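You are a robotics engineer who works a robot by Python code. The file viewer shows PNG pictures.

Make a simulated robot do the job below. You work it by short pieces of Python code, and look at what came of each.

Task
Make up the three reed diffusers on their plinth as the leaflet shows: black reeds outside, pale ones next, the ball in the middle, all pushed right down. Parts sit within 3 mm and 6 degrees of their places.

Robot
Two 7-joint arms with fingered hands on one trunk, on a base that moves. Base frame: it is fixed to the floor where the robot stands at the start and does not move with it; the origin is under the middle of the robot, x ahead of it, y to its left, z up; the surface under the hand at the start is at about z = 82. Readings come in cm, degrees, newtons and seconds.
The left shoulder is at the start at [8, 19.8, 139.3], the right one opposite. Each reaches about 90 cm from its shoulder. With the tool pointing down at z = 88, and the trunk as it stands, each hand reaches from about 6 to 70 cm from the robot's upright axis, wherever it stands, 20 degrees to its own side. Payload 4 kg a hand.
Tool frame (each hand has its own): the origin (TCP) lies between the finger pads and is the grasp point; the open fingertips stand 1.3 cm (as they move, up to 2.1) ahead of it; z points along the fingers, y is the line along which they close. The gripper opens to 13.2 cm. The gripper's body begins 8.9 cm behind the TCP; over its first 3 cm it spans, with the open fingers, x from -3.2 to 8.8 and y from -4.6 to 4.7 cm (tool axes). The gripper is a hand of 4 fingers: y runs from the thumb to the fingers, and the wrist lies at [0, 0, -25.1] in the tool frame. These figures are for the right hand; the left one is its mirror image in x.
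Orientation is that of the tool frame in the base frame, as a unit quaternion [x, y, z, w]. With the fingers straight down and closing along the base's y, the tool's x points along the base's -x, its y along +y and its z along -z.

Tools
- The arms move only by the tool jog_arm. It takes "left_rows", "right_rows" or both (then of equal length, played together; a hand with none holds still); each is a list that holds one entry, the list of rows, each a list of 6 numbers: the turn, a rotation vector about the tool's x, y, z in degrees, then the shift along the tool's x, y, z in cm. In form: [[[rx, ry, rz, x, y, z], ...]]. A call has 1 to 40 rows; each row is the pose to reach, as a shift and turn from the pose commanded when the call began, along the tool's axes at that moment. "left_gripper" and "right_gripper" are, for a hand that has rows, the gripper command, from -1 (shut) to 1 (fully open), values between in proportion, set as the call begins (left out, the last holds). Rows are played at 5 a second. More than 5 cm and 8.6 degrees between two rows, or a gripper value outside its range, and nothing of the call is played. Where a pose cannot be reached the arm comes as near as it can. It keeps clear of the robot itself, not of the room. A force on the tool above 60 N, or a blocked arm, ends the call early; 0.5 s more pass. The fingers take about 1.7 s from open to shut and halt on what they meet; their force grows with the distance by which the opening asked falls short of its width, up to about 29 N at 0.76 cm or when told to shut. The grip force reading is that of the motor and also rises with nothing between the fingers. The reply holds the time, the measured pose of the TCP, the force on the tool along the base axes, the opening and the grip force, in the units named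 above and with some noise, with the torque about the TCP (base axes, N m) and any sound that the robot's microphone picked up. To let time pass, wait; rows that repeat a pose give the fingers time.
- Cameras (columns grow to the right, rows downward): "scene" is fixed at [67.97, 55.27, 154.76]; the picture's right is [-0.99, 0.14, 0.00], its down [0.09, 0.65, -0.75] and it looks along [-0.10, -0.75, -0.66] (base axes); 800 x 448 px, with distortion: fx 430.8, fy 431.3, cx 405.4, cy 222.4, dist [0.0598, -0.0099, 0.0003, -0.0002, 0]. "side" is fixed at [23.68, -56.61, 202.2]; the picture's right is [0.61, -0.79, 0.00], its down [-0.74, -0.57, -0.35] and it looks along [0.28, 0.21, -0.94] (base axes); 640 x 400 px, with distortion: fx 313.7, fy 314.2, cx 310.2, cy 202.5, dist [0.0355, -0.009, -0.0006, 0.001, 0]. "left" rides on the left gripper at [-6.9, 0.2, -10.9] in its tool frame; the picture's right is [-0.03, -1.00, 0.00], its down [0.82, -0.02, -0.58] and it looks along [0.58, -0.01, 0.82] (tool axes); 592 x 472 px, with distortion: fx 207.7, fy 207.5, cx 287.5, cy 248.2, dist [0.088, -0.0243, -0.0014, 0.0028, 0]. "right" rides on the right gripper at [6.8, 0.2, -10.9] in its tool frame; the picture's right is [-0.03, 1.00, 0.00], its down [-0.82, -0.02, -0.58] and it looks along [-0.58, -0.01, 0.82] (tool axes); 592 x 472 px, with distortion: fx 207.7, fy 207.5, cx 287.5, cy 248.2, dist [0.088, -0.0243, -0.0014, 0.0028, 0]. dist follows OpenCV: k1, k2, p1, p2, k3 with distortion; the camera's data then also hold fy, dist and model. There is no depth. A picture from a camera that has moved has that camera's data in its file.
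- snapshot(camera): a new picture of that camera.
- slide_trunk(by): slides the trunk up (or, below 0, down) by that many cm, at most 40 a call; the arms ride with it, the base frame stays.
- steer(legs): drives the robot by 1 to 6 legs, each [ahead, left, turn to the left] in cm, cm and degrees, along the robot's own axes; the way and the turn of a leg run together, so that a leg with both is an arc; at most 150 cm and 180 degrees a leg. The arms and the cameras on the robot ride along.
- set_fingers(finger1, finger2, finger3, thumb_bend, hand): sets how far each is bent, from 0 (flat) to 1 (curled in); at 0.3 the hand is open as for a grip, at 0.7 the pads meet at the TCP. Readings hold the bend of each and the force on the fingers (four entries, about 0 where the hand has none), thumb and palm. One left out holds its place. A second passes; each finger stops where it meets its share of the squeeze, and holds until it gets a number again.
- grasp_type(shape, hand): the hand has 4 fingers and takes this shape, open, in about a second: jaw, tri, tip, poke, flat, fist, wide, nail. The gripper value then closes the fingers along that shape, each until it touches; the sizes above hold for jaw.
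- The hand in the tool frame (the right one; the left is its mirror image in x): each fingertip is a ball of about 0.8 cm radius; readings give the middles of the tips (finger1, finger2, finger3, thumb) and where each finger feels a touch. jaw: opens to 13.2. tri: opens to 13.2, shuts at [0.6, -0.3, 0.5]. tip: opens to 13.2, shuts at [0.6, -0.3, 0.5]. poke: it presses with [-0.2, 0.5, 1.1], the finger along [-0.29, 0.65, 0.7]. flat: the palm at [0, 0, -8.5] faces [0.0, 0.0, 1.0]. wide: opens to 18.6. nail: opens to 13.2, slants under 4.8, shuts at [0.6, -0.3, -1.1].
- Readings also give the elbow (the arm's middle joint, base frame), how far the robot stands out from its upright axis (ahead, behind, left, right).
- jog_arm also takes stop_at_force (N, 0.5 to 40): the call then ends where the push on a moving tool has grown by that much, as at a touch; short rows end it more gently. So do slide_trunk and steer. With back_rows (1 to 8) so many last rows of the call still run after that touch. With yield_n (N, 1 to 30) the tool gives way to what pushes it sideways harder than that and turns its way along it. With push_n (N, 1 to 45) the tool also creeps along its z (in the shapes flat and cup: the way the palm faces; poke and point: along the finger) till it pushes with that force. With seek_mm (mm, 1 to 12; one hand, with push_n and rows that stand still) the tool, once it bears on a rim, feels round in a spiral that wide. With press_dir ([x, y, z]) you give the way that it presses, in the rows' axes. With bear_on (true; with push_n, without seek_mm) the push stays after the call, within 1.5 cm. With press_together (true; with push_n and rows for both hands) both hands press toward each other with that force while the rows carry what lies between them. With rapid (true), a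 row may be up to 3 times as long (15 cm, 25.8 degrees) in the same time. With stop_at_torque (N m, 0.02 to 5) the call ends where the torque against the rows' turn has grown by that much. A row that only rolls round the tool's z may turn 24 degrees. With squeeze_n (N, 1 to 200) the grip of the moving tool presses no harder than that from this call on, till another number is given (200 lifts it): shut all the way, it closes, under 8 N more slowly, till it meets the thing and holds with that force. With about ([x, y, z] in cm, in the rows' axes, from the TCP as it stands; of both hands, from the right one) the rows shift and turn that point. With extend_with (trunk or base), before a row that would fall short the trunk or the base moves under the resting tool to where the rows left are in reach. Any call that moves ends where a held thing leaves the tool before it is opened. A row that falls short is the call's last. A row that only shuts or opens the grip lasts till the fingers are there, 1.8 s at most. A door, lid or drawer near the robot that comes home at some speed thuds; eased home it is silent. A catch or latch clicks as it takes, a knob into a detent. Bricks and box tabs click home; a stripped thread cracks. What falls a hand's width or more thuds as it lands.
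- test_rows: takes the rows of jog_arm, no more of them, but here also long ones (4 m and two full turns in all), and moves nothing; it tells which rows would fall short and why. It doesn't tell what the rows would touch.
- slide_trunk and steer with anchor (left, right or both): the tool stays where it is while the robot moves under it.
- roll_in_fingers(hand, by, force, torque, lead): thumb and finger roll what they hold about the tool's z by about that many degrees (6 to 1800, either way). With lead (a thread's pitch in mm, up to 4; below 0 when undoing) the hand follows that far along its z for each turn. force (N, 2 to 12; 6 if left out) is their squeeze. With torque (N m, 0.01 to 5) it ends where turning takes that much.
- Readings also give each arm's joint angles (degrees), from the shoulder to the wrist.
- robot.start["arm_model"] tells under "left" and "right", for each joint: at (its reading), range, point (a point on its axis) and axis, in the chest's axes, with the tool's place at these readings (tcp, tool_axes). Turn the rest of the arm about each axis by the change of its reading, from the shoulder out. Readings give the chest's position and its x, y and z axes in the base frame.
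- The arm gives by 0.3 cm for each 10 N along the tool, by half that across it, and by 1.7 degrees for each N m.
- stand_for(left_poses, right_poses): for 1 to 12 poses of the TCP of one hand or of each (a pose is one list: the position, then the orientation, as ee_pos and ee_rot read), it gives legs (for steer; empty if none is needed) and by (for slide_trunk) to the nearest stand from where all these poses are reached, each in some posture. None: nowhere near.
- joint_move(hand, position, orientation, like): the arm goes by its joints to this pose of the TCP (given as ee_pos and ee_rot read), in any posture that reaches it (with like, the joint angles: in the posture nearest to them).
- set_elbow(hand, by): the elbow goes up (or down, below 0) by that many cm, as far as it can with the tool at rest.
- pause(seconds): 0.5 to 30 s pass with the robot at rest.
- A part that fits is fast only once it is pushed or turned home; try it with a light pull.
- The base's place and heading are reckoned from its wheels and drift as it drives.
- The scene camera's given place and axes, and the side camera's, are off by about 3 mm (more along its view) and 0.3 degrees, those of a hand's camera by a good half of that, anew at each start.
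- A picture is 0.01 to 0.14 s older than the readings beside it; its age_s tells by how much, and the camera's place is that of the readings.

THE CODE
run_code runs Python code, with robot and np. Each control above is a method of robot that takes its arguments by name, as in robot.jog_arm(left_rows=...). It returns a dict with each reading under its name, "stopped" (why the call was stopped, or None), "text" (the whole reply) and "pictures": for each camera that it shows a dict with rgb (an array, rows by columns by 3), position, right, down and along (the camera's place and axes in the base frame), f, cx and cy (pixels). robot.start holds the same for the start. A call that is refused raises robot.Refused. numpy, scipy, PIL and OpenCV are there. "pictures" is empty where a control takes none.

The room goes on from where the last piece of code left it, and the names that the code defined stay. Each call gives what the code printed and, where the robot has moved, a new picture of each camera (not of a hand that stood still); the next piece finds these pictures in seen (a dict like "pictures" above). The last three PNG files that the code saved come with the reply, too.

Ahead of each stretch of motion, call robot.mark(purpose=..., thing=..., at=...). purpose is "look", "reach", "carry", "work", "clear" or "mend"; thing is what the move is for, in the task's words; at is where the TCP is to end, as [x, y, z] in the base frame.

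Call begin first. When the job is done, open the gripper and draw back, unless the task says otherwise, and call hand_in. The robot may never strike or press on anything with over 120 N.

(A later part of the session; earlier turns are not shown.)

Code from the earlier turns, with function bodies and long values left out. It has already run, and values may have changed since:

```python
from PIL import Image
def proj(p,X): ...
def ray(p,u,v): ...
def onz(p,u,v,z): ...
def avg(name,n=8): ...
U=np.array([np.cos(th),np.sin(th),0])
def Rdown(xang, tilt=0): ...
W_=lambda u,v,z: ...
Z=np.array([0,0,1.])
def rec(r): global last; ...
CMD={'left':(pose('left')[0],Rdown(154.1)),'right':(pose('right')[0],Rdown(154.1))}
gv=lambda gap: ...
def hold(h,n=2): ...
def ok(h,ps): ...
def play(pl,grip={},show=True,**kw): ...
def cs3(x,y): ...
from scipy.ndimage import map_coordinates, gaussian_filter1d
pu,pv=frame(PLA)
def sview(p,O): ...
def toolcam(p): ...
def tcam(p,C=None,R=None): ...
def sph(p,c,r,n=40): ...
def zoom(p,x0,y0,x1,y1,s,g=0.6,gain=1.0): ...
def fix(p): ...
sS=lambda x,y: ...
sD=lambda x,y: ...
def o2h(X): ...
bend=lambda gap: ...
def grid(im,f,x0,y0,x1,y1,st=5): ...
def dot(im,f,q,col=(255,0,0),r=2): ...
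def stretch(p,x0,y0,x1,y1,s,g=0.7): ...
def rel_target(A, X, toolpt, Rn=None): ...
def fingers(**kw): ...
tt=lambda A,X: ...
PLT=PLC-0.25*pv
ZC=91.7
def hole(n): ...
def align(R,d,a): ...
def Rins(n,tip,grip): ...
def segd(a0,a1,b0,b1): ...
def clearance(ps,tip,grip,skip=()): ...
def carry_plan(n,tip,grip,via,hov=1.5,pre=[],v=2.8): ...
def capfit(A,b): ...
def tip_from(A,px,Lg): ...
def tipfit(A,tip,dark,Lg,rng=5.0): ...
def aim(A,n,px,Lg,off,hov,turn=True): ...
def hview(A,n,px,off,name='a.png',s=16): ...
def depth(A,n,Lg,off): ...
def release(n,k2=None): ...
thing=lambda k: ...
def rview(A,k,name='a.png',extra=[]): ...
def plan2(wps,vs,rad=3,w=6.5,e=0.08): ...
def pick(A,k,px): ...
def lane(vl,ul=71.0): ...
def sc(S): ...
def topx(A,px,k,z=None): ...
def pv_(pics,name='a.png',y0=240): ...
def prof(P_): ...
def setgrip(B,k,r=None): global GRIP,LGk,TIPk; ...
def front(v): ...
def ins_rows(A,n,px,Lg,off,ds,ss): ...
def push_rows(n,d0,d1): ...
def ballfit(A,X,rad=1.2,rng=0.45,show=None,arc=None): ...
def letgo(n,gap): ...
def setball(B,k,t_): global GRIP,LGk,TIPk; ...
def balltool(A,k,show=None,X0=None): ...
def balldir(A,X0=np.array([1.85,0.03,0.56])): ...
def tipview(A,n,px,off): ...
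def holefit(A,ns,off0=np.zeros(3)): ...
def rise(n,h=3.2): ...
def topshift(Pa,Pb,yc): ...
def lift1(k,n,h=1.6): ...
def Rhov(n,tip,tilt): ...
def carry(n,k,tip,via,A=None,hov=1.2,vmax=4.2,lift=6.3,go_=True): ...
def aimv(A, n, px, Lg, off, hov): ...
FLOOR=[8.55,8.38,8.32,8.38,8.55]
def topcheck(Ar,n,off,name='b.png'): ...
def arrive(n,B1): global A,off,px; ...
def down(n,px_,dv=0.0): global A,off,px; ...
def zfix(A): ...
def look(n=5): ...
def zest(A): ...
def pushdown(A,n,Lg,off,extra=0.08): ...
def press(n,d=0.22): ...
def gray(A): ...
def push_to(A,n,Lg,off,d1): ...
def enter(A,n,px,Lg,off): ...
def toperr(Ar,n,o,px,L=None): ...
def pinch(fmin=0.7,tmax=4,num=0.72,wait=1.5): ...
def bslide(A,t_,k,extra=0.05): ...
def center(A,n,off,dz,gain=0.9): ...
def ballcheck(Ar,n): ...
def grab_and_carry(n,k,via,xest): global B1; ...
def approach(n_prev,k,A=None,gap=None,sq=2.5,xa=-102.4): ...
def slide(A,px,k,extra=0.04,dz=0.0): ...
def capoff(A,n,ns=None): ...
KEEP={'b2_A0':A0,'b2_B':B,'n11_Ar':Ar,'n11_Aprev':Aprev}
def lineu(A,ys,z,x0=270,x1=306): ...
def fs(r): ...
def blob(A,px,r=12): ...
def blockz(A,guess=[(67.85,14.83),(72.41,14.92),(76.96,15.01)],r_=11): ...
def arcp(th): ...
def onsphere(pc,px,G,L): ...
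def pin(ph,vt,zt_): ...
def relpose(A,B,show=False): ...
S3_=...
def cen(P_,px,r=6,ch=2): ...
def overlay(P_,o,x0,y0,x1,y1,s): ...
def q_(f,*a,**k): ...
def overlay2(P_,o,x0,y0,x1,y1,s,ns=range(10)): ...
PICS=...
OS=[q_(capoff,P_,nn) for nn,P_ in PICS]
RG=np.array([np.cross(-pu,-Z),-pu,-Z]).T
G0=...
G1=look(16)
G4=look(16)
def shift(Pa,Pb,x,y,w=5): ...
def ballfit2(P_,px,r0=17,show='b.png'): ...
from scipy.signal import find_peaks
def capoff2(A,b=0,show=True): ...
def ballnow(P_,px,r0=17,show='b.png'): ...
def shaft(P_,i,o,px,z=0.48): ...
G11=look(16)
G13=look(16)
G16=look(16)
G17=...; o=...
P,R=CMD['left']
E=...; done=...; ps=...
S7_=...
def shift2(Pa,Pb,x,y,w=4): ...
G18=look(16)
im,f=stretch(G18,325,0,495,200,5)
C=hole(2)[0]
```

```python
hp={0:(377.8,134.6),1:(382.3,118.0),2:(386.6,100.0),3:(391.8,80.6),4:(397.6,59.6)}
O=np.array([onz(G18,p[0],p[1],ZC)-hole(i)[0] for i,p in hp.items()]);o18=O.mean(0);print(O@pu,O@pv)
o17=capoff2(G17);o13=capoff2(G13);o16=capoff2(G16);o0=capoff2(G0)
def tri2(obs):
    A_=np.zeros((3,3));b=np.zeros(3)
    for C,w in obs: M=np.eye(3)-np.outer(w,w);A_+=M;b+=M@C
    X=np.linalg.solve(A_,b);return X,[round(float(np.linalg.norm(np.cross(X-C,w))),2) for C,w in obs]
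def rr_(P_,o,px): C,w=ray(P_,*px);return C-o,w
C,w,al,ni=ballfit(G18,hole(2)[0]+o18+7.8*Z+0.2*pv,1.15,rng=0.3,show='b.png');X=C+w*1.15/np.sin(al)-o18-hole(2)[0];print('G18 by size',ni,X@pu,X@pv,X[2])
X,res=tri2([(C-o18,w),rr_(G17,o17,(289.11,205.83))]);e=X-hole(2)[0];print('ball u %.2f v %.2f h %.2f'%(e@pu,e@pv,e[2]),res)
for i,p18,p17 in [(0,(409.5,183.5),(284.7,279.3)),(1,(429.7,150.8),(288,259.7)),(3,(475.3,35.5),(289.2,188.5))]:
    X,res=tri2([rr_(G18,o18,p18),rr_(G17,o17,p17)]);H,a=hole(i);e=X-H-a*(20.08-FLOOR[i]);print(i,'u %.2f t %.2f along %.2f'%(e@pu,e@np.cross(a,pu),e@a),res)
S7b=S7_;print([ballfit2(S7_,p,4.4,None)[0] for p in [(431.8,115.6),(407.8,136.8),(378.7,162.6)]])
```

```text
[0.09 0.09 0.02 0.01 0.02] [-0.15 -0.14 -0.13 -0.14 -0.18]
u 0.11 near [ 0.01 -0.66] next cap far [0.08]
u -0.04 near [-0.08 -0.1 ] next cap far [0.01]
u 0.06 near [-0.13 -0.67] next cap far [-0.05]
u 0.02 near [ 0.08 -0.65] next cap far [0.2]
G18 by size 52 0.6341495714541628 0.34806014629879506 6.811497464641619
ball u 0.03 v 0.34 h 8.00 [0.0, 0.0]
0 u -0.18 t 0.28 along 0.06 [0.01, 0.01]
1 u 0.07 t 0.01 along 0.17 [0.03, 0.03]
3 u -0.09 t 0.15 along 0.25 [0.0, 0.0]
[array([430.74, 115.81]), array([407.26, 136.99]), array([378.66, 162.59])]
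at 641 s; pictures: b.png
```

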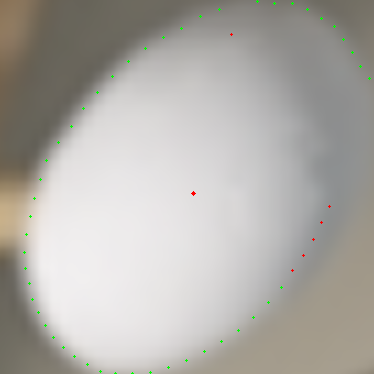

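```python
def capv_blue(A):
    # offset from the blue cap's own far edge (silhouette) and side edges
    o=q_(capfit,A,1);C=PLT+ZC*Z+(o@pu)*pu;img=np.asarray(A['rgb'],float)[...,0];s=np.linspace(-0.7,0.7,141);pr=0
    for u_ in np.linspace(-1.55,-0.8,8):
        q=proj(A,C+u_*pu+(-4.6+s)[:,None]*pv);pr=pr+map_coordinates(img,[q[:,1],q[:,0]],order=3,mode='nearest')/8
    g=gaussian_filter1d(pr,2,order=1);pk,_=find_peaks(g,height=0.5*g.max());return (o@pu)*pu+s[pk[-1]]*pv
obs=[]
for nm,P_ in [('G0',G0),('G1',G1),('G4',G4),('G11',G11)]:
    o=capv_blue(P_);M=hole(7)[0]+o+7.75*Z;C,w,al,ni=ballfit(P_,M,1.15,rng=0.3);X=C+w*(M[2]-C[2])/w[2];e=X-M
    Xs=C+w*1.145/np.sin(al)-hole(7)[0]-o
    print(nm,ni,'o %.2f %.2f'%(o@pu,o@pv),'u %.2f v %.2f'%(e@pu,e@pv),'w.pv %.2f'%(w@pv),'h by size %.2f'%Xs[2]);obs.append((C-o,w))
for (nn,P_),o in zip(PICS,OS):
    if nn<7: continue
    M=hole(7)[0]+o+7.75*Z
    if proj(P_,M)[1]>372: continue
    C,w,al,ni=ballfit(P_,M,1.15,rng=0.3)
    if ni>30: obs.append((C-o,w))
X,res=tri2(obs);e=X-hole(7)[0];print('blue ball u %.2f v %.2f h %.2f'%(e@pu,e@pv,e[2]),res)
hb=e[2]
for nm,nn in [('n12_Ar',12),('n13_hov',13),('n13_Ar',13),('n14_Ar',14)]:
    P_=KEEP[nm];o=q_(capoff,P_,nn);o2=capoff2(P_,2,False);M=hole(12)[0]+o+hb*Z;C,w,al,ni=ballfit(P_,M+0.2*pv,1.15,rng=0.3);X=C+w*(M[2]-C[2])/w[2];e=X-M
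    print('orange',nm,ni,'u %.2f v %.2f'%(e@pu,e@pv),'o holes %.2f edge %.2f'%(o@pv,o2@pv),'elev %.0f'%np.degrees(np.arcsin(-w[2])))
X=onz(G17,289.11,205.83,ZC+hb);e=X-hole(2)[0]-o17;print('green G17',e@pu,e@pv)
C,w,al,ni=ballfit(G18,hole(2)[0]+o18+7.8*Z+0.2*pv,1.15,rng=0.3);X=C+w*(ZC+hb-C[2])/w[2];e=X-hole(2)[0]-o18;print('green G18',e@pu,e@pv)
```

```text
G0 58 o 0.03 0.20 u -0.04 v -0.06 w.pv 0.07 h by size 7.92
G1 58 o 0.01 -0.05 u 0.00 v -0.02 w.pv 0.09 h by size 7.87
G4 59 o 0.13 0.13 u -0.05 v -0.05 w.pv 0.11 h by size 7.86
G11 59 o 0.05 -0.07 u -0.03 v 0.05 w.pv 0.11 h by size 7.82
blue ball u -0.02 v -0.03 h 7.84 [0.04, 0.03, 0.04, 0.07, 0.05, 0.04, 0.06, 0.05, 0.06, 0.07, 0.03]
orange n12_Ar 56 u -0.07 v 0.36 o holes 0.07 edge 0.14 elev 53
orange n13_hov 38 u 0.07 v 0.36 o holes 0.08 edge 0.15 elev 63
orange n13_Ar 14 u -0.05 v 0.43 o holes -0.08 edge 0.02 elev 39
orange n14_Ar 33 u -0.07 v 0.36 o holes 0.09 edge 0.07 elev 34
green G17 0.039103791725700505 0.2617036780913253
green G18 0.1111545292352617 0.34192807628495736
at 641 s; pictures: none, as the robot has not moved
```

```python
HB=7.84
def ballnow(P_,px,r0=17,show='b.png',b=0):
    o=capoff2(P_,b);c,r_,ni=ballfit2(P_,px,r0,show);X=onz(P_,c[0],c[1],ZC+HB);e=X-hole(5*b+2)[0]-o
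    print('ball px',c,'r %.2f'%r_,ni,'u %.2f v %.2f'%(e@pu,e@pv),'tool',tt(P_,X));return e,o,X
def cradle_pose(b): return hole(5*b+2)[0]+HB*Z-RG@np.array([3.22,0,0.45])
Ef=cradle_pose(0)-np.array([0.25,-0.25,-0.1]);print(Ef,np.array([47.79,-46.93,99.94])+1.36*pv)
Ef=np.array([47.79,-46.93,100.08])+1.36*pv;DE=Ef-cradle_pose(0);print(DE)
P,R=CMD['left']
ps=plan2([(Ef+9.5*Z,RG),(Ef+4*Z,RG),(Ef,RG)],[2.0,2.8,1.5,0.8],rad=3,e=0.1);print(len(ps))
for p_,_ in ps: print(np.round([(p_-Ef)@pu,(p_-Ef)@pv,p_[2]],1),end=' ')
robot.mark(purpose='mend',thing='ball of the green diffuser',at=[float(x) for x in Ef])
if ok('left',ps):
    r=play({'left':ps},{'left':gv(3.8)},squeeze_n=7);fs(r)
    G19=look(16);KEEP['G19']=G19;q=proj(G19,hole(2)[0]+HB*Z+0.3*pv);e,o,Xb=ballnow(G19,q,16.3)
    Image.fromarray(overlay2(G19,o,245,130,345,385,4,range(6))).save('a.png')
```

```text
[ 48.7  -45.88 100.09] [ 48.62 -45.85  99.94]
[-0.33  0.28  0.09]
14
[-10.9  -9.  111.9] [ -9.4  -7.8 111.6] [ -7.8  -6.4 111.2] [ -6.1  -5.  110.9] [ -4.3  -3.6 110.5] [ -2.4  -2.  110.1] [ -0.6  -0.5 109.1] [ -0.   -0.  106.9] [ -0.  -0. 105.] [  0.    0.  103.5] [  0.    0.  102.2] [  0.    0.  101.2] [  0.    0.  100.4] [  0.    0.  100.1] left t 644.0 stop None P [ 48.95 -45.93 100.01] xang -127.1 z [-0.0009, 0.0018, -1.0] F [-0.4, 0.1, -0.2] gap 3.82 grip 0.1 q [-34.8, 11.1, 54.9, 34.3, 136.3, 124.9, -20.2]
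   err [ 0.33 -0.08 -0.07] [0.1  0.05 0.42]
{'left_finger_gap': 3.82, 'left_bend': [0.59, 0.59, 0.59, 0.58], 'left_finger forces': [0.0, 0.0, 0.0, 0.1, 0.0, 0.0], 'left_fingertips': [[-1.8, 2.71, 0.55], [1.8, 2.72, 0.53], [1.75, -2.72, 0.57], [-1.97, -2.66, 0.6]]}
u -0.04 near [0.05 0.04] next cap far [0.13]
ball px [289.65 270.01] r 16.06 62 u 0.02 v 0.19 tool [ 3.17 -0.16  0.39]
at 644 s; pictures: scene, left, side, b.png, a.png
```

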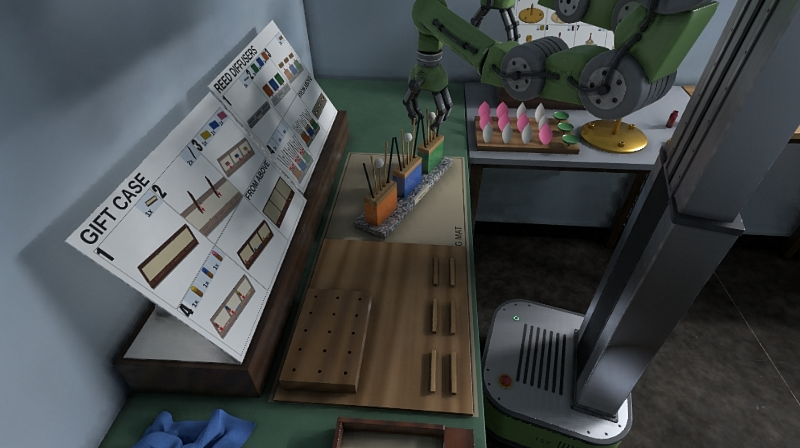

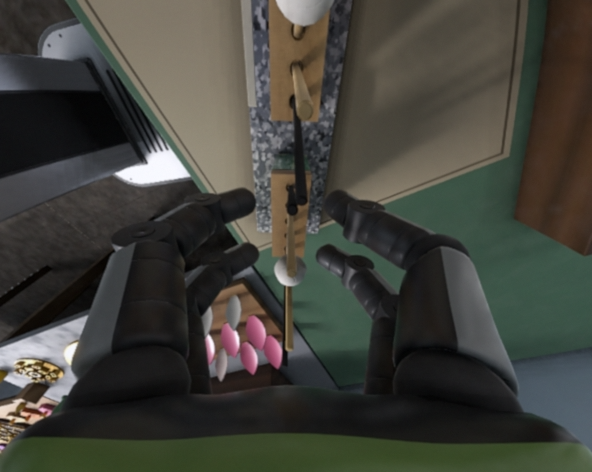

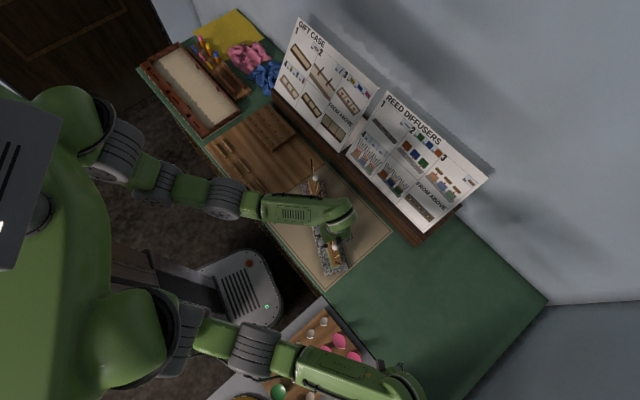

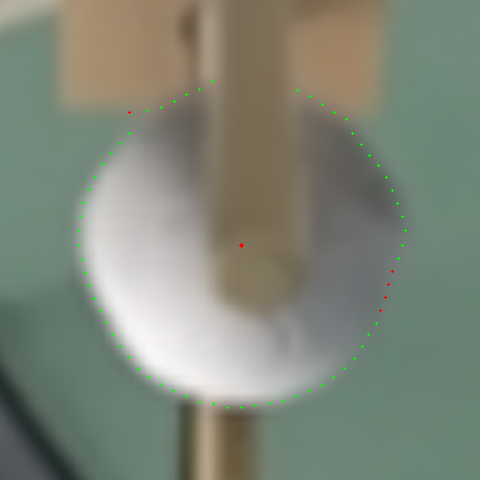

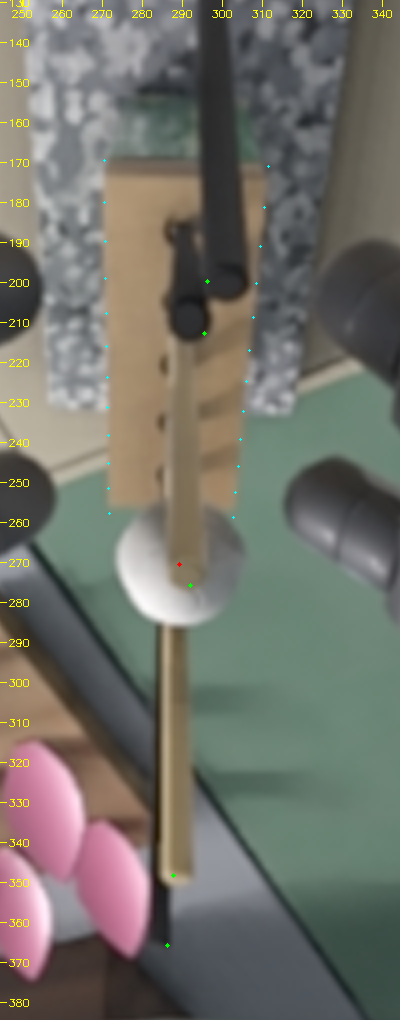

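```python
def cradle(tb,dx_,dy_,wait=1.8):
    tg=tb+np.array([dx_,dy_,0]);w_=np.sqrt(max(1.93**2-(tg[0]-1.8)**2-(tg[2]-0.45)**2,0.5));y2,y3=tg[1]+w_,tg[1]-w_
    b2,b3=0.7-(y2-0.85)/16.5,0.7-(-y3-0.85)/16.5;print('tips',y2,y3,b2,b3)
    r=rec(robot.set_fingers(hand='left',finger2=float(b2),finger3=float(b3)));r=rec(robot.pause(seconds=wait));fs(r)
cradle(tt(G19,Xb),0.35,0.02)
G20=look(16);KEEP['G20']=G20;e,o,Xb=ballnow(G20,(289.4,274),16)
Image.fromarray(overlay2(G20,o,245,130,345,385,4,range(6))).save('a.png')
```

```text
tips 0.7350077335383387 -1.02161755611572 0.7069692282704036 0.6895989359929866
{'left_finger_gap': 3.89, 'left_bend': [0.59, 0.7, 0.69, 0.59], 'left_finger forces': [0.0, 0.0, 0.1, 0.0, 0.0, 0.0], 'left_fingertips': [[-1.8, 2.71, 0.55], [1.85, 0.78, 0.48], [1.78, -0.98, 0.61], [-1.97, -2.66, 0.6]]}
u -0.07 near [0.06 0.45] next cap far [0.14]
ball px [287.35 275.89] r 14.82 45 u -0.07 v -0.43 tool [ 3.78 -0.01  0.44]
at 647 s; pictures: scene, side, b.png, a.png
```

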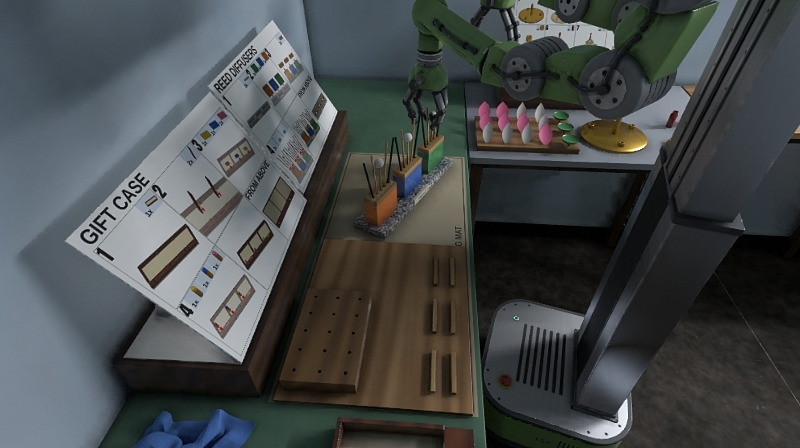

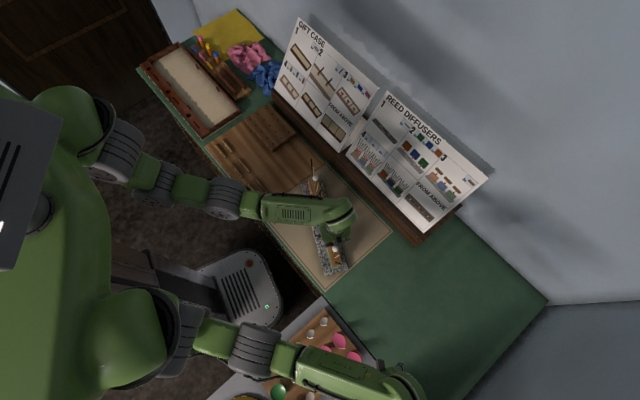

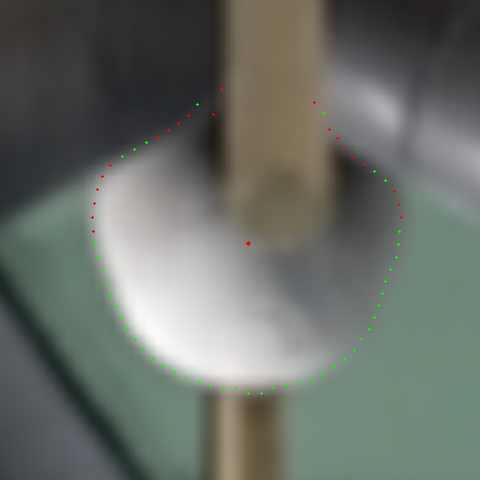

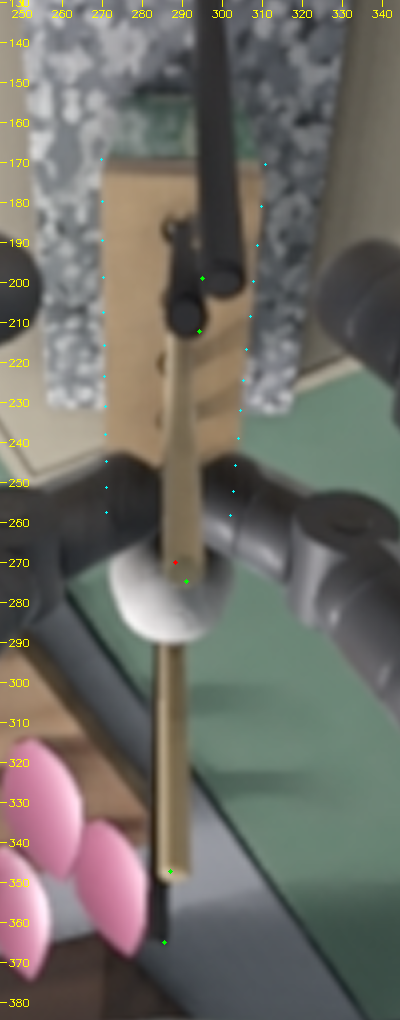

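```python
r=play({'left':hold('left',2)},{'left':gv(3.8)},show=False);fs(r)
G21=look(16);KEEP['G21']=G21;e,o,Xb=ballnow(G21,(287.4,274.5),16)
Image.fromarray(overlay2(G21,o,245,130,345,385,4,range(6))).save('a.png')
S8_=sc(avg('scene',16));print('cap',shift2(S3_,S8_,442,138),shift2(S3_,S8_,428,152))
```

```text
{'left_finger_gap': 3.79, 'left_bend': [0.58, 0.59, 0.59, 0.58], 'left_finger forces': [0.0, 0.0, 0.0, 0.0, 0.1, 0.1], 'left_fingertips': [[-1.8, 2.71, 0.55], [1.84, 2.74, 0.52], [1.78, -2.59, 0.54], [-1.79, -2.65, 0.54]]}
u -0.07 near [0.06 0.45] next cap far [0.14]
ball px [287.53 274.88] r 15.69 63 u -0.06 v -0.33 tool [ 3.68 -0.02  0.44]
cap [1.  0.1 0.1] [0.99 0.1  0.  ]
at 648 s; pictures: scene, side, b.png, a.png
```

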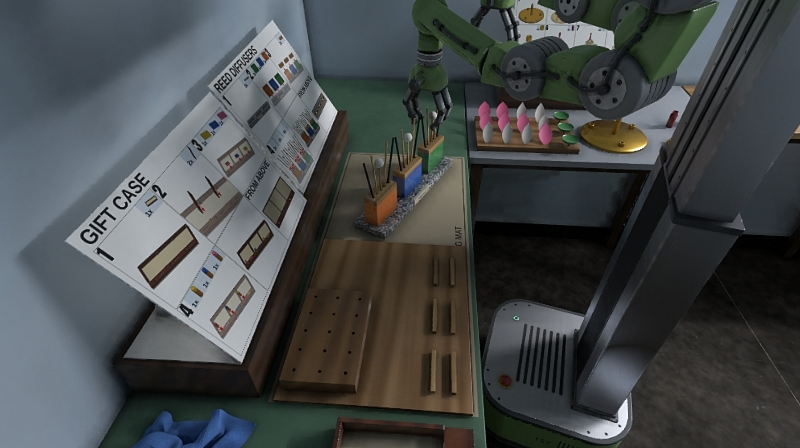

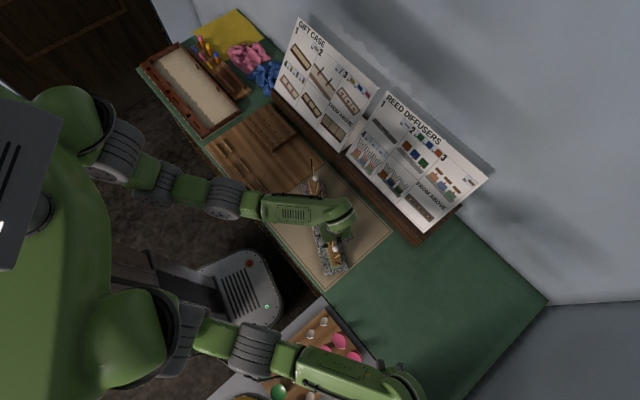

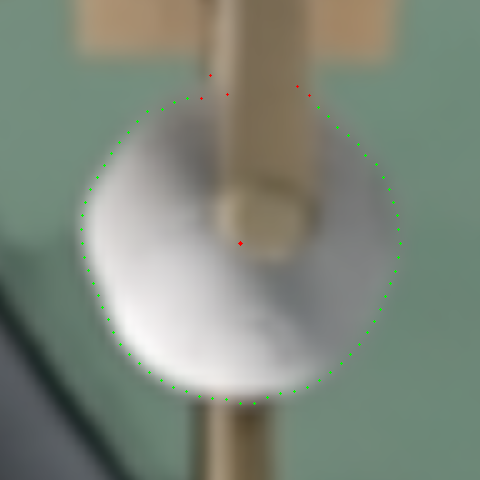

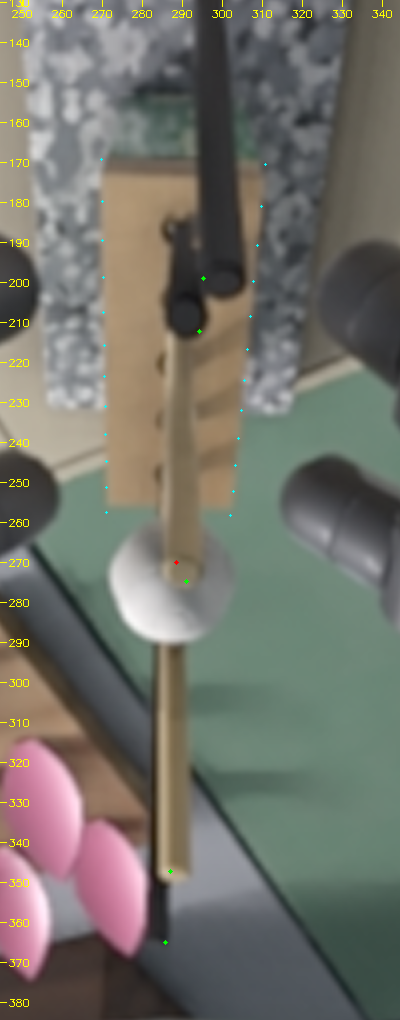

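```python
P,R=CMD['left'];Ef=cradle_pose(2)+np.array([-0.28,0.2,0.2])+0.15*pv
wps=[(P+7.2*Z,RG),(0.5*(P+Ef)+8.2*Z,RG),(Ef+7.2*Z,RG),(Ef+3.5*Z,RG),(Ef,RG)]
ps=plan2(wps,[1.3,2.2,4.0,2.2,1.5,0.8],rad=2.0,e=0.08);print(len(ps))
for p_,_ in ps: print(np.round([(p_-Ef)@pu,(p_-Ef)@pv,p_[2]],1),end=' ')
robot.mark(purpose='mend',thing='ball of the orange diffuser',at=[float(x) for x in Ef])
if ok('left',ps):
    r=play({'left':ps});fs(r)
    O1=look(16);KEEP['O1']=O1;q=proj(O1,hole(12)[0]+HB*Z+0.3*pv);e,o,Xb=ballnow(O1,q,16.3,b=2)
    Image.fromarray(overlay2(O1,o,245,130,345,385,4,range(8,15))).save('a.png')
```

```text
19
[ -0.1 -26.1 100.5] [ -0.1 -26.1 101.8] [ -0.1 -26.1 103.5] [ -0.1 -26.1 105.3] [ -0.1 -25.2 107.1] [ -0.1 -22.8 107.5] [ -0.1 -20.  107.8] [ -0.1 -16.7 108. ] [ -0.  -13.  108.3] [ -0.   -9.3 108.1] [ -0.   -6.1 107.8] [ -0.   -3.3 107.6] [ -0.   -0.9 107.3] [  0.    0.  105.5] [  0.   -0.  103.8] [  0.   -0.  102.4] [  0.    0.  101.3] [  0.    0.  100.5] [  0.    0.  100.2] left t 651.9 stop None P [ 64.62 -25.22 100.1 ] xang -127.1 z [-0.0036, -0.0018, -1.0] F [-0.2, 0.6, 0.3] gap 3.81 grip 0.0 q [-4.3, -2.8, 69.8, 33.6, 136.1, 125.3, -50.9]
   err [ 0.01 -0.02 -0.09] [-0.1   0.21  0.42]
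{'left_finger_gap': 3.81, 'left_bend': [0.58, 0.59, 0.59, 0.58], 'left_finger forces': [0.0, 0.0, 0.0, 0.1, 0.0, 0.1], 'left_fingertips': [[-1.8, 2.71, 0.55], [1.84, 2.74, 0.52], [1.81, -2.8, 0.55], [-1.79, -2.65, 0.54]]}
u 0.04 near [-0.05 -0.01] next cap far [-0.51  0.3 ]
ball px [292.32 267.98] r 15.91 51 u -0.06 v 0.17 tool [ 3.14 -0.36  0.59]
at 652 s; pictures: scene, left, side, b.png, a.png
```

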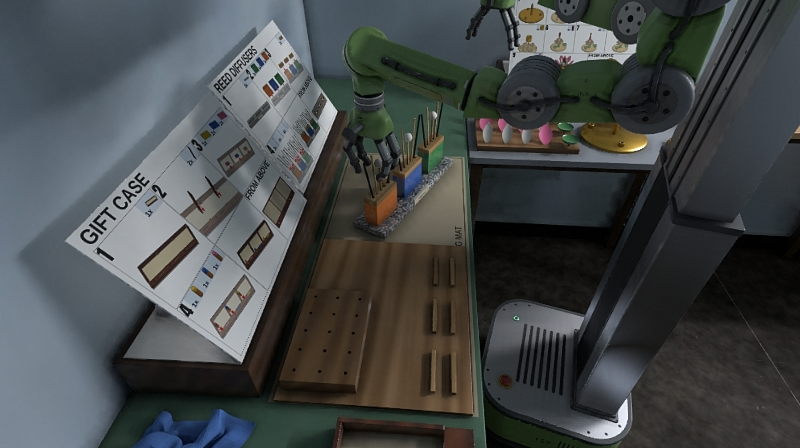

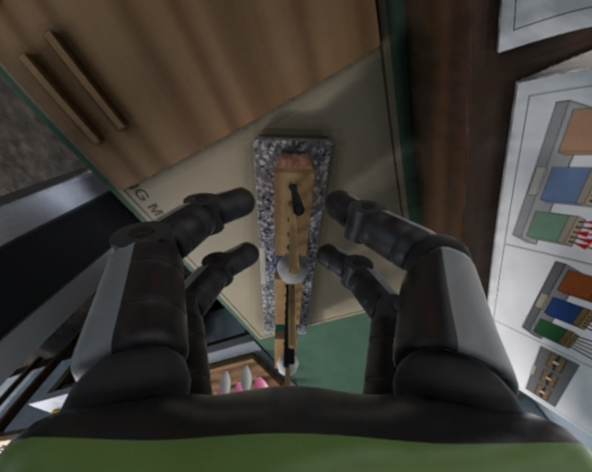

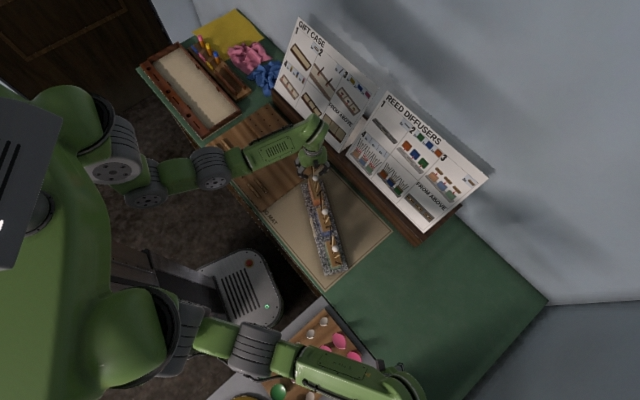

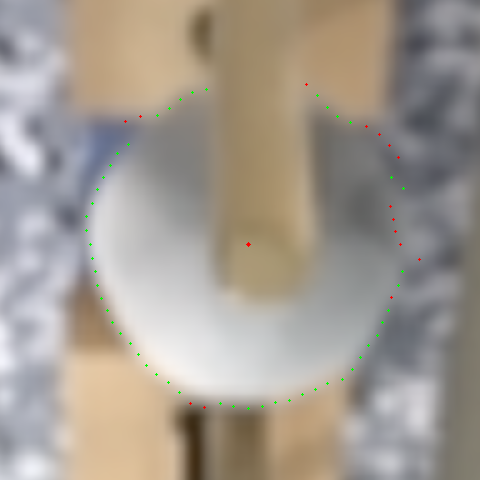

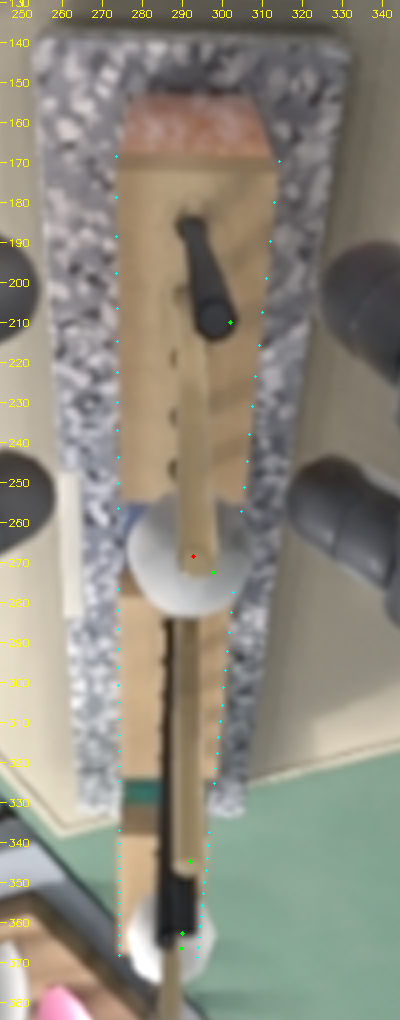

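```python
cradle(tt(O1,Xb),0.28,-0.10,wait=1.9)
O2=look(12)
r=play({'left':hold('left',2)},{'left':gv(4.4)},show=False);fs(r)
O3=look(16);KEEP['O3']=O3;e,o,Xb=ballnow(O3,(292.3,272),15.8,b=2)
Image.fromarray(np.hstack([overlay2(O2,o,255,130,335,385,4,range(8,15)),overlay2(O3,o,255,130,335,385,4,range(8,15))])).save('a.png')
S8_=sc(avg('scene',16));print('cap',shift2(S3_,S8_,395,184),shift2(S3_,S8_,377,203))
```

```text
tips 0.5806542107979034 -1.4915344343165164 0.7163239872243694 0.6611191251929384
{'left_finger_gap': 3.97, 'left_bend': [0.58, 0.71, 0.66, 0.58], 'left_finger forces': [0.1, 0.0, 0.0, 0.1, 0.0, 0.0], 'left_fingertips': [[-1.8, 2.71, 0.55], [1.83, 0.73, 0.41], [1.86, -1.5, 0.66], [-1.79, -2.65, 0.54]]}
{'left_finger_gap': 4.32, 'left_bend': [0.57, 0.57, 0.57, 0.57], 'left_finger forces': [0.1, 0.1, 0.0, 0.0, 0.1, 0.0], 'left_fingertips': [[-1.92, 3.02, 0.47], [1.84, 3.01, 0.52], [1.79, -3.02, 0.61], [-1.8, -2.97, 0.52]]}
u 0.04 near [-0.03 -0.62] next cap far [-0.49]
ball px [291.16 272.42] r 15.78 50 u -0.12 v -0.25 tool [ 3.58 -0.29  0.59]
cap [1. 0. 0.] [1. 0. 0.]
at 656 s; pictures: scene, left, side, b.png, a.png
```

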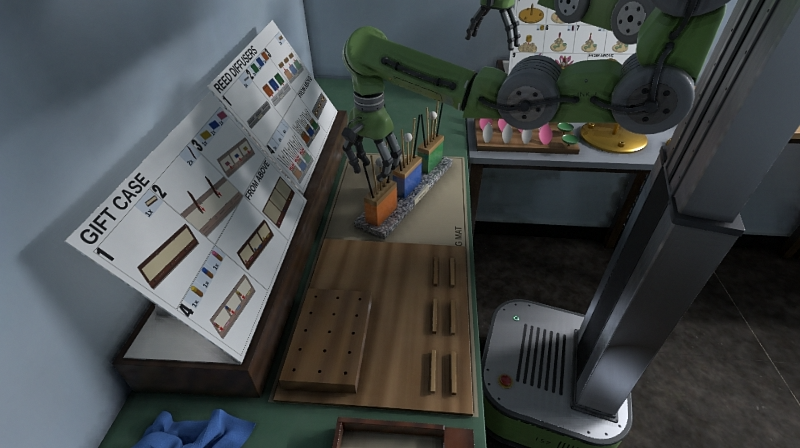

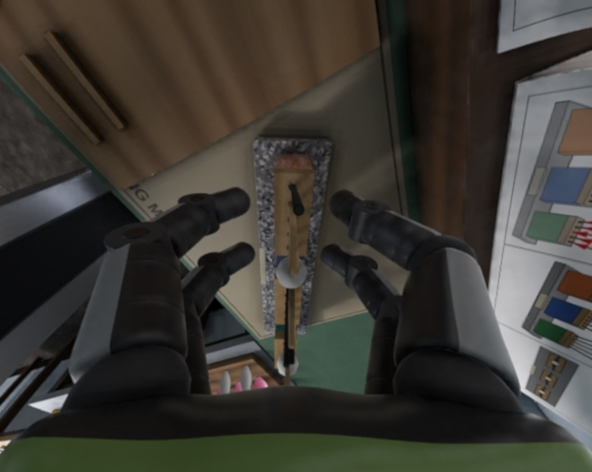

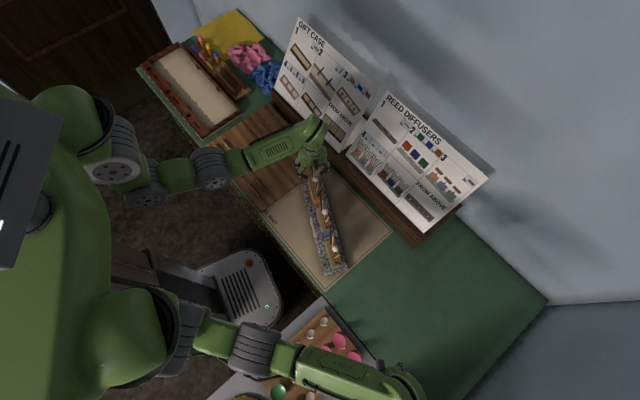

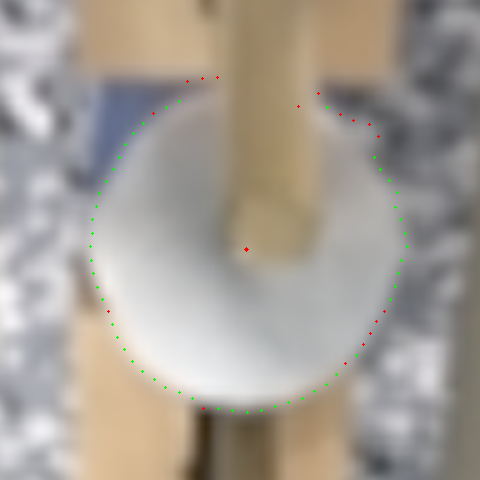

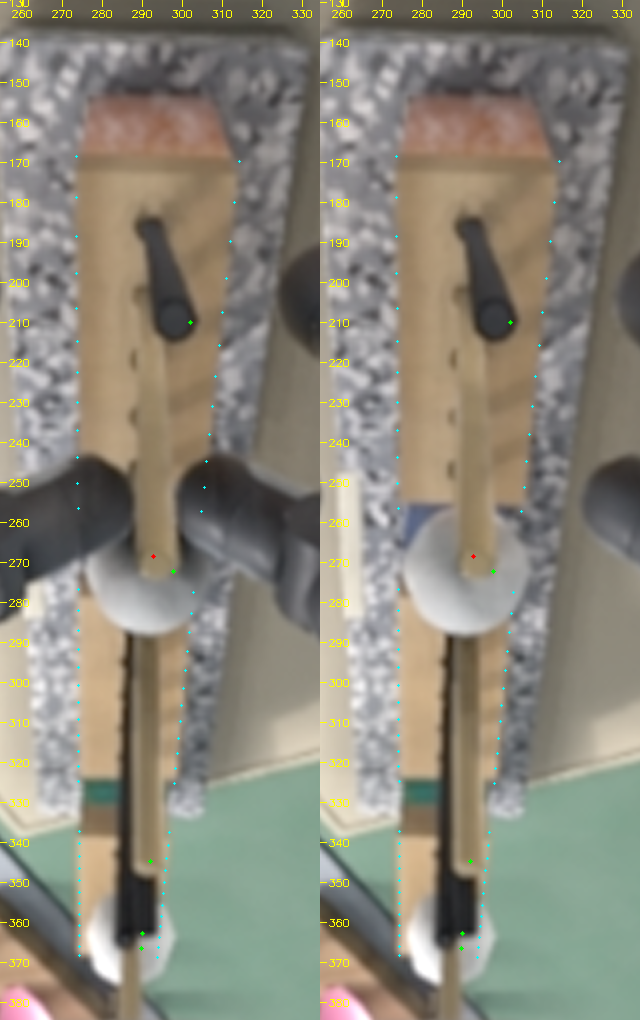

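```python
import inspect
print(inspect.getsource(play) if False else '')
print(CMD['left'] if 'left' in CMD else CMD)
P,R=CMD['left']
wps=[(P+7.3*Z,R),(W_(68,6,108),Rdown(-112)),(W_(57,27,107),Rdown(-92)),(W_(46,40,104),Rdown(-80))]
ps=plan2(wps,[1.3,2.2,4.2,4.2,2.5],rad=2.5,e=0.1)
print(len(ps))
for p in ps: print(np.round(p[0],1))
print(ok('left',ps))
```

```text
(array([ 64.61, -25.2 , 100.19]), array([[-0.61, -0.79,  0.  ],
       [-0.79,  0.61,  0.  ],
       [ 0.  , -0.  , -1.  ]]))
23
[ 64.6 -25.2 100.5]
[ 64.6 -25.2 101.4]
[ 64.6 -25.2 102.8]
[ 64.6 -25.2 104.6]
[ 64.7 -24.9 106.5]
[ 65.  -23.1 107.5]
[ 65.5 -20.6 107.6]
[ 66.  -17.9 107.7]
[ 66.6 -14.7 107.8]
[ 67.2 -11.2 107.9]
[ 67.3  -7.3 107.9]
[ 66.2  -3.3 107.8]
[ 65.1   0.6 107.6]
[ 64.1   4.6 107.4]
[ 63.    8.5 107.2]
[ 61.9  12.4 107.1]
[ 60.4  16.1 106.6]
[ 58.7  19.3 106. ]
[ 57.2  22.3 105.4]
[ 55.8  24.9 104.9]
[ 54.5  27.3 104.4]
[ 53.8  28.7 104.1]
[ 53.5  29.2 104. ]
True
at 656 s; pictures: scene, side
```

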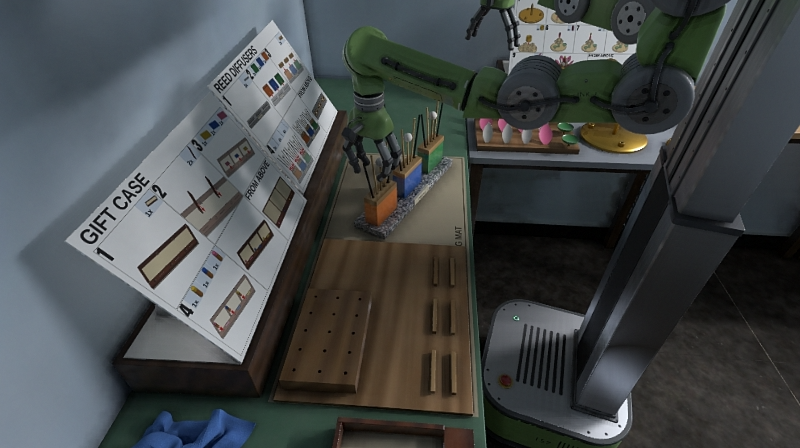

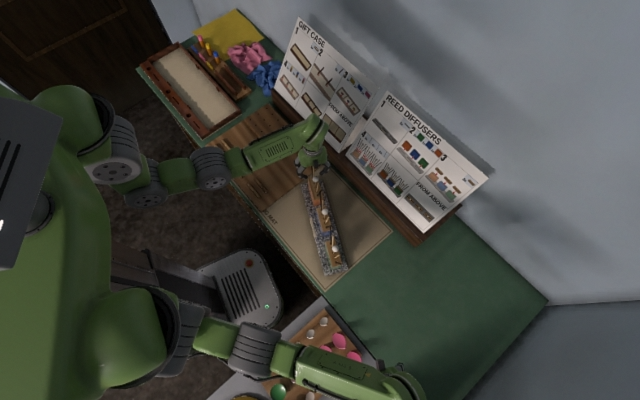

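```python
robot.mark(purpose='clear',thing='reed diffusers',at=[float(x) for x in ps[-1][0]])
r=play({'left':ps},{'left':1.0})
try:
    print(r['stopped']); print(r['text'][:1500])
except Exception as e: print(r, e)
```

```text
left t 661.8 stop None P [ 53.1   28.72 104.02] xang -79.7 z [0.0044, -0.001, -1.0] F [0.9, -1.2, -0.2] gap 13.05 grip 0.0 q [72.2, -18.7, 87.7, 35.9, 131.5, 132.5, -84.5]
   err [-0.42 -0.47  0.02] [-0.06 -0.25  0.3 ]
None
time: 661.8
left_ee_pos: [53.1, 28.72, 104.02]
left_ee_rot: [0.768, -0.641, 0.002, -0.001]
left_wrist_force: [0.9, -1.2, -0.2]
left_ft_torque: [0.03, 0.03, 0.02]
left_finger_gap: 13.05
left_gripper_force: 0.0
left_shape: jaw
left_bend: [0.3, 0.3, 0.3, 0.31]
left_finger forces: [0.0, 0.1, 0.0, 0.0, 0.1, 0.0]
left_fingertips: [[-1.83, 7.44, 0.49], [1.85, 7.41, 0.51], [1.92, -7.44, 0.46], [-1.91, -7.38, 0.48]]
left_joint angles: [72.2, -18.7, 87.7, 35.9, 131.5, 132.5, -84.5]
left_elbow: [32.18, 6.84, 124.52]
right_ee_pos: [23.93, -77.56, 108.65]
right_ee_rot: [-0.382, 0.924, -0.001, -0.001]
right_wrist_force: [0.1, 0.1, 0.0]
right_ft_torque: [0.01, -0.01, -0.01]
right_finger_gap: 13.14
right_gripper_force: 0.0
right_shape: jaw
right_bend: [0.3, 0.3, 0.3, 0.3]
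right_finger forces: [0.0, 0.0, 0.0, 0.0, 0.1, 0.0]
right_fingertips: [[1.8, 7.39, 0.42], [-1.77, 7.39, 0.49], [-1.87, -7.46, 0.47], [1.82, -7.43, 0.46]]
right_joint angles: [41.2, -10.4, 86.7, 34.7, 122.9, 144.0, -79.1]
right_elbow: [12.22, -50.07, 126.34]
left joints allow a turn about the tool's z of: [90.0, -280.0]
trunk travel left (down, up): [-84.2, -0.2]
robot x, y, heading: [8.02, -15.72, -25.9]
stands out: [49.9, 27.5, 67.9, 57.9]
chest position: [8.29, -16.0, 143.26]
chest axes: [[0.8998, -0.4363, -0.0012], [0.4363, 0.8998, -0.0002], [0.0012, -0.0004, 1.0]]
at 662 s; pictures: scene, left, side
```

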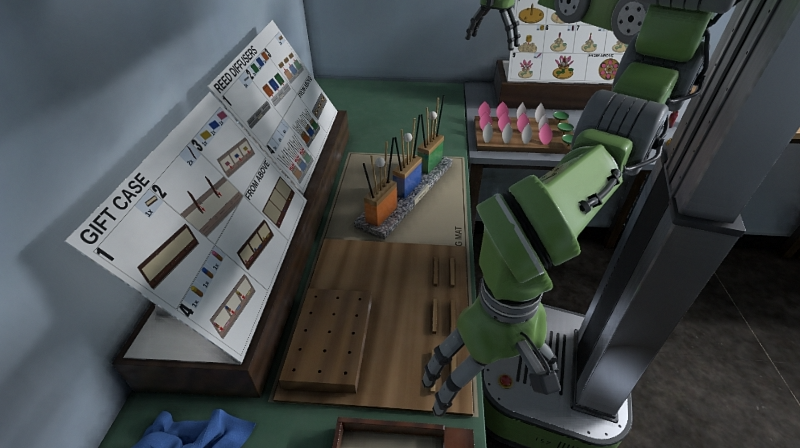

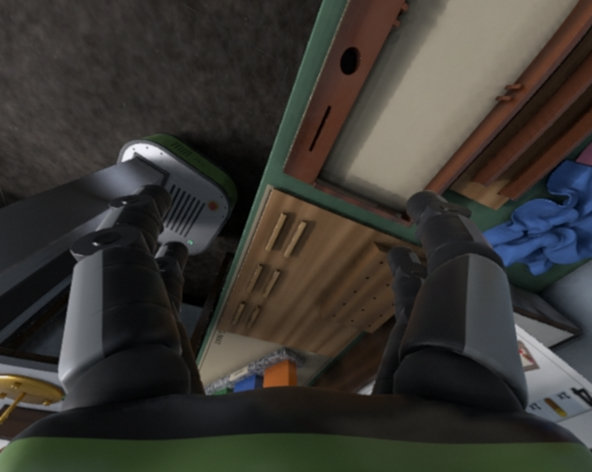

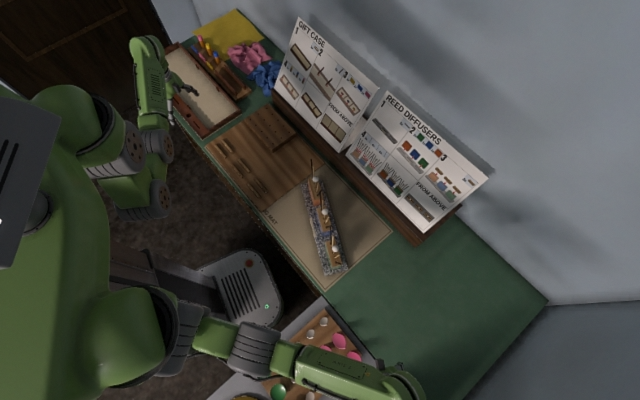

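```python
import inspect, cv2
from PIL import Image
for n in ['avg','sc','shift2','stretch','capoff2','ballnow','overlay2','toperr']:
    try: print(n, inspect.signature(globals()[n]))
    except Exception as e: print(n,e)
A=avg('scene',24)
S=sc(A)
print(type(S), list(S.keys()) if isinstance(S,dict) else S.shape)
def rgb(s): return np.asarray(s['rgb'] if isinstance(s,dict) else s,dtype=float)
def crop(s,b,k):
    im=rgb(s)[b[1]:b[3],b[0]:b[2]]
    im=np.clip((im/255)**0.7*255*1.15,0,255).astype(np.uint8)
    return cv2.resize(im,None,fx=k,fy=k,interpolation=cv2.INTER_CUBIC)
b=(345,85,460,245)
Image.fromarray(np.hstack([crop(S7_,b,6),crop(S,b,6)])).save('final_scene.png')
B=avg('side',24)
Image.fromarray(crop(B,(280,80,500,290),5)).save('final_side.png')
```

```text
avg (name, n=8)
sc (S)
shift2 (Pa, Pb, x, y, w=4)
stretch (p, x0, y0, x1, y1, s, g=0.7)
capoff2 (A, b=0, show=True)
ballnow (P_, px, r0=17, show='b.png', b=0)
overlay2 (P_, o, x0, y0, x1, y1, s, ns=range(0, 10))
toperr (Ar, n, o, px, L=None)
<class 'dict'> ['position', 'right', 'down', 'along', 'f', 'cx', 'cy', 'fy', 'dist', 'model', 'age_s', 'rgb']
at 662 s; pictures: final_scene.png, final_side.png
```

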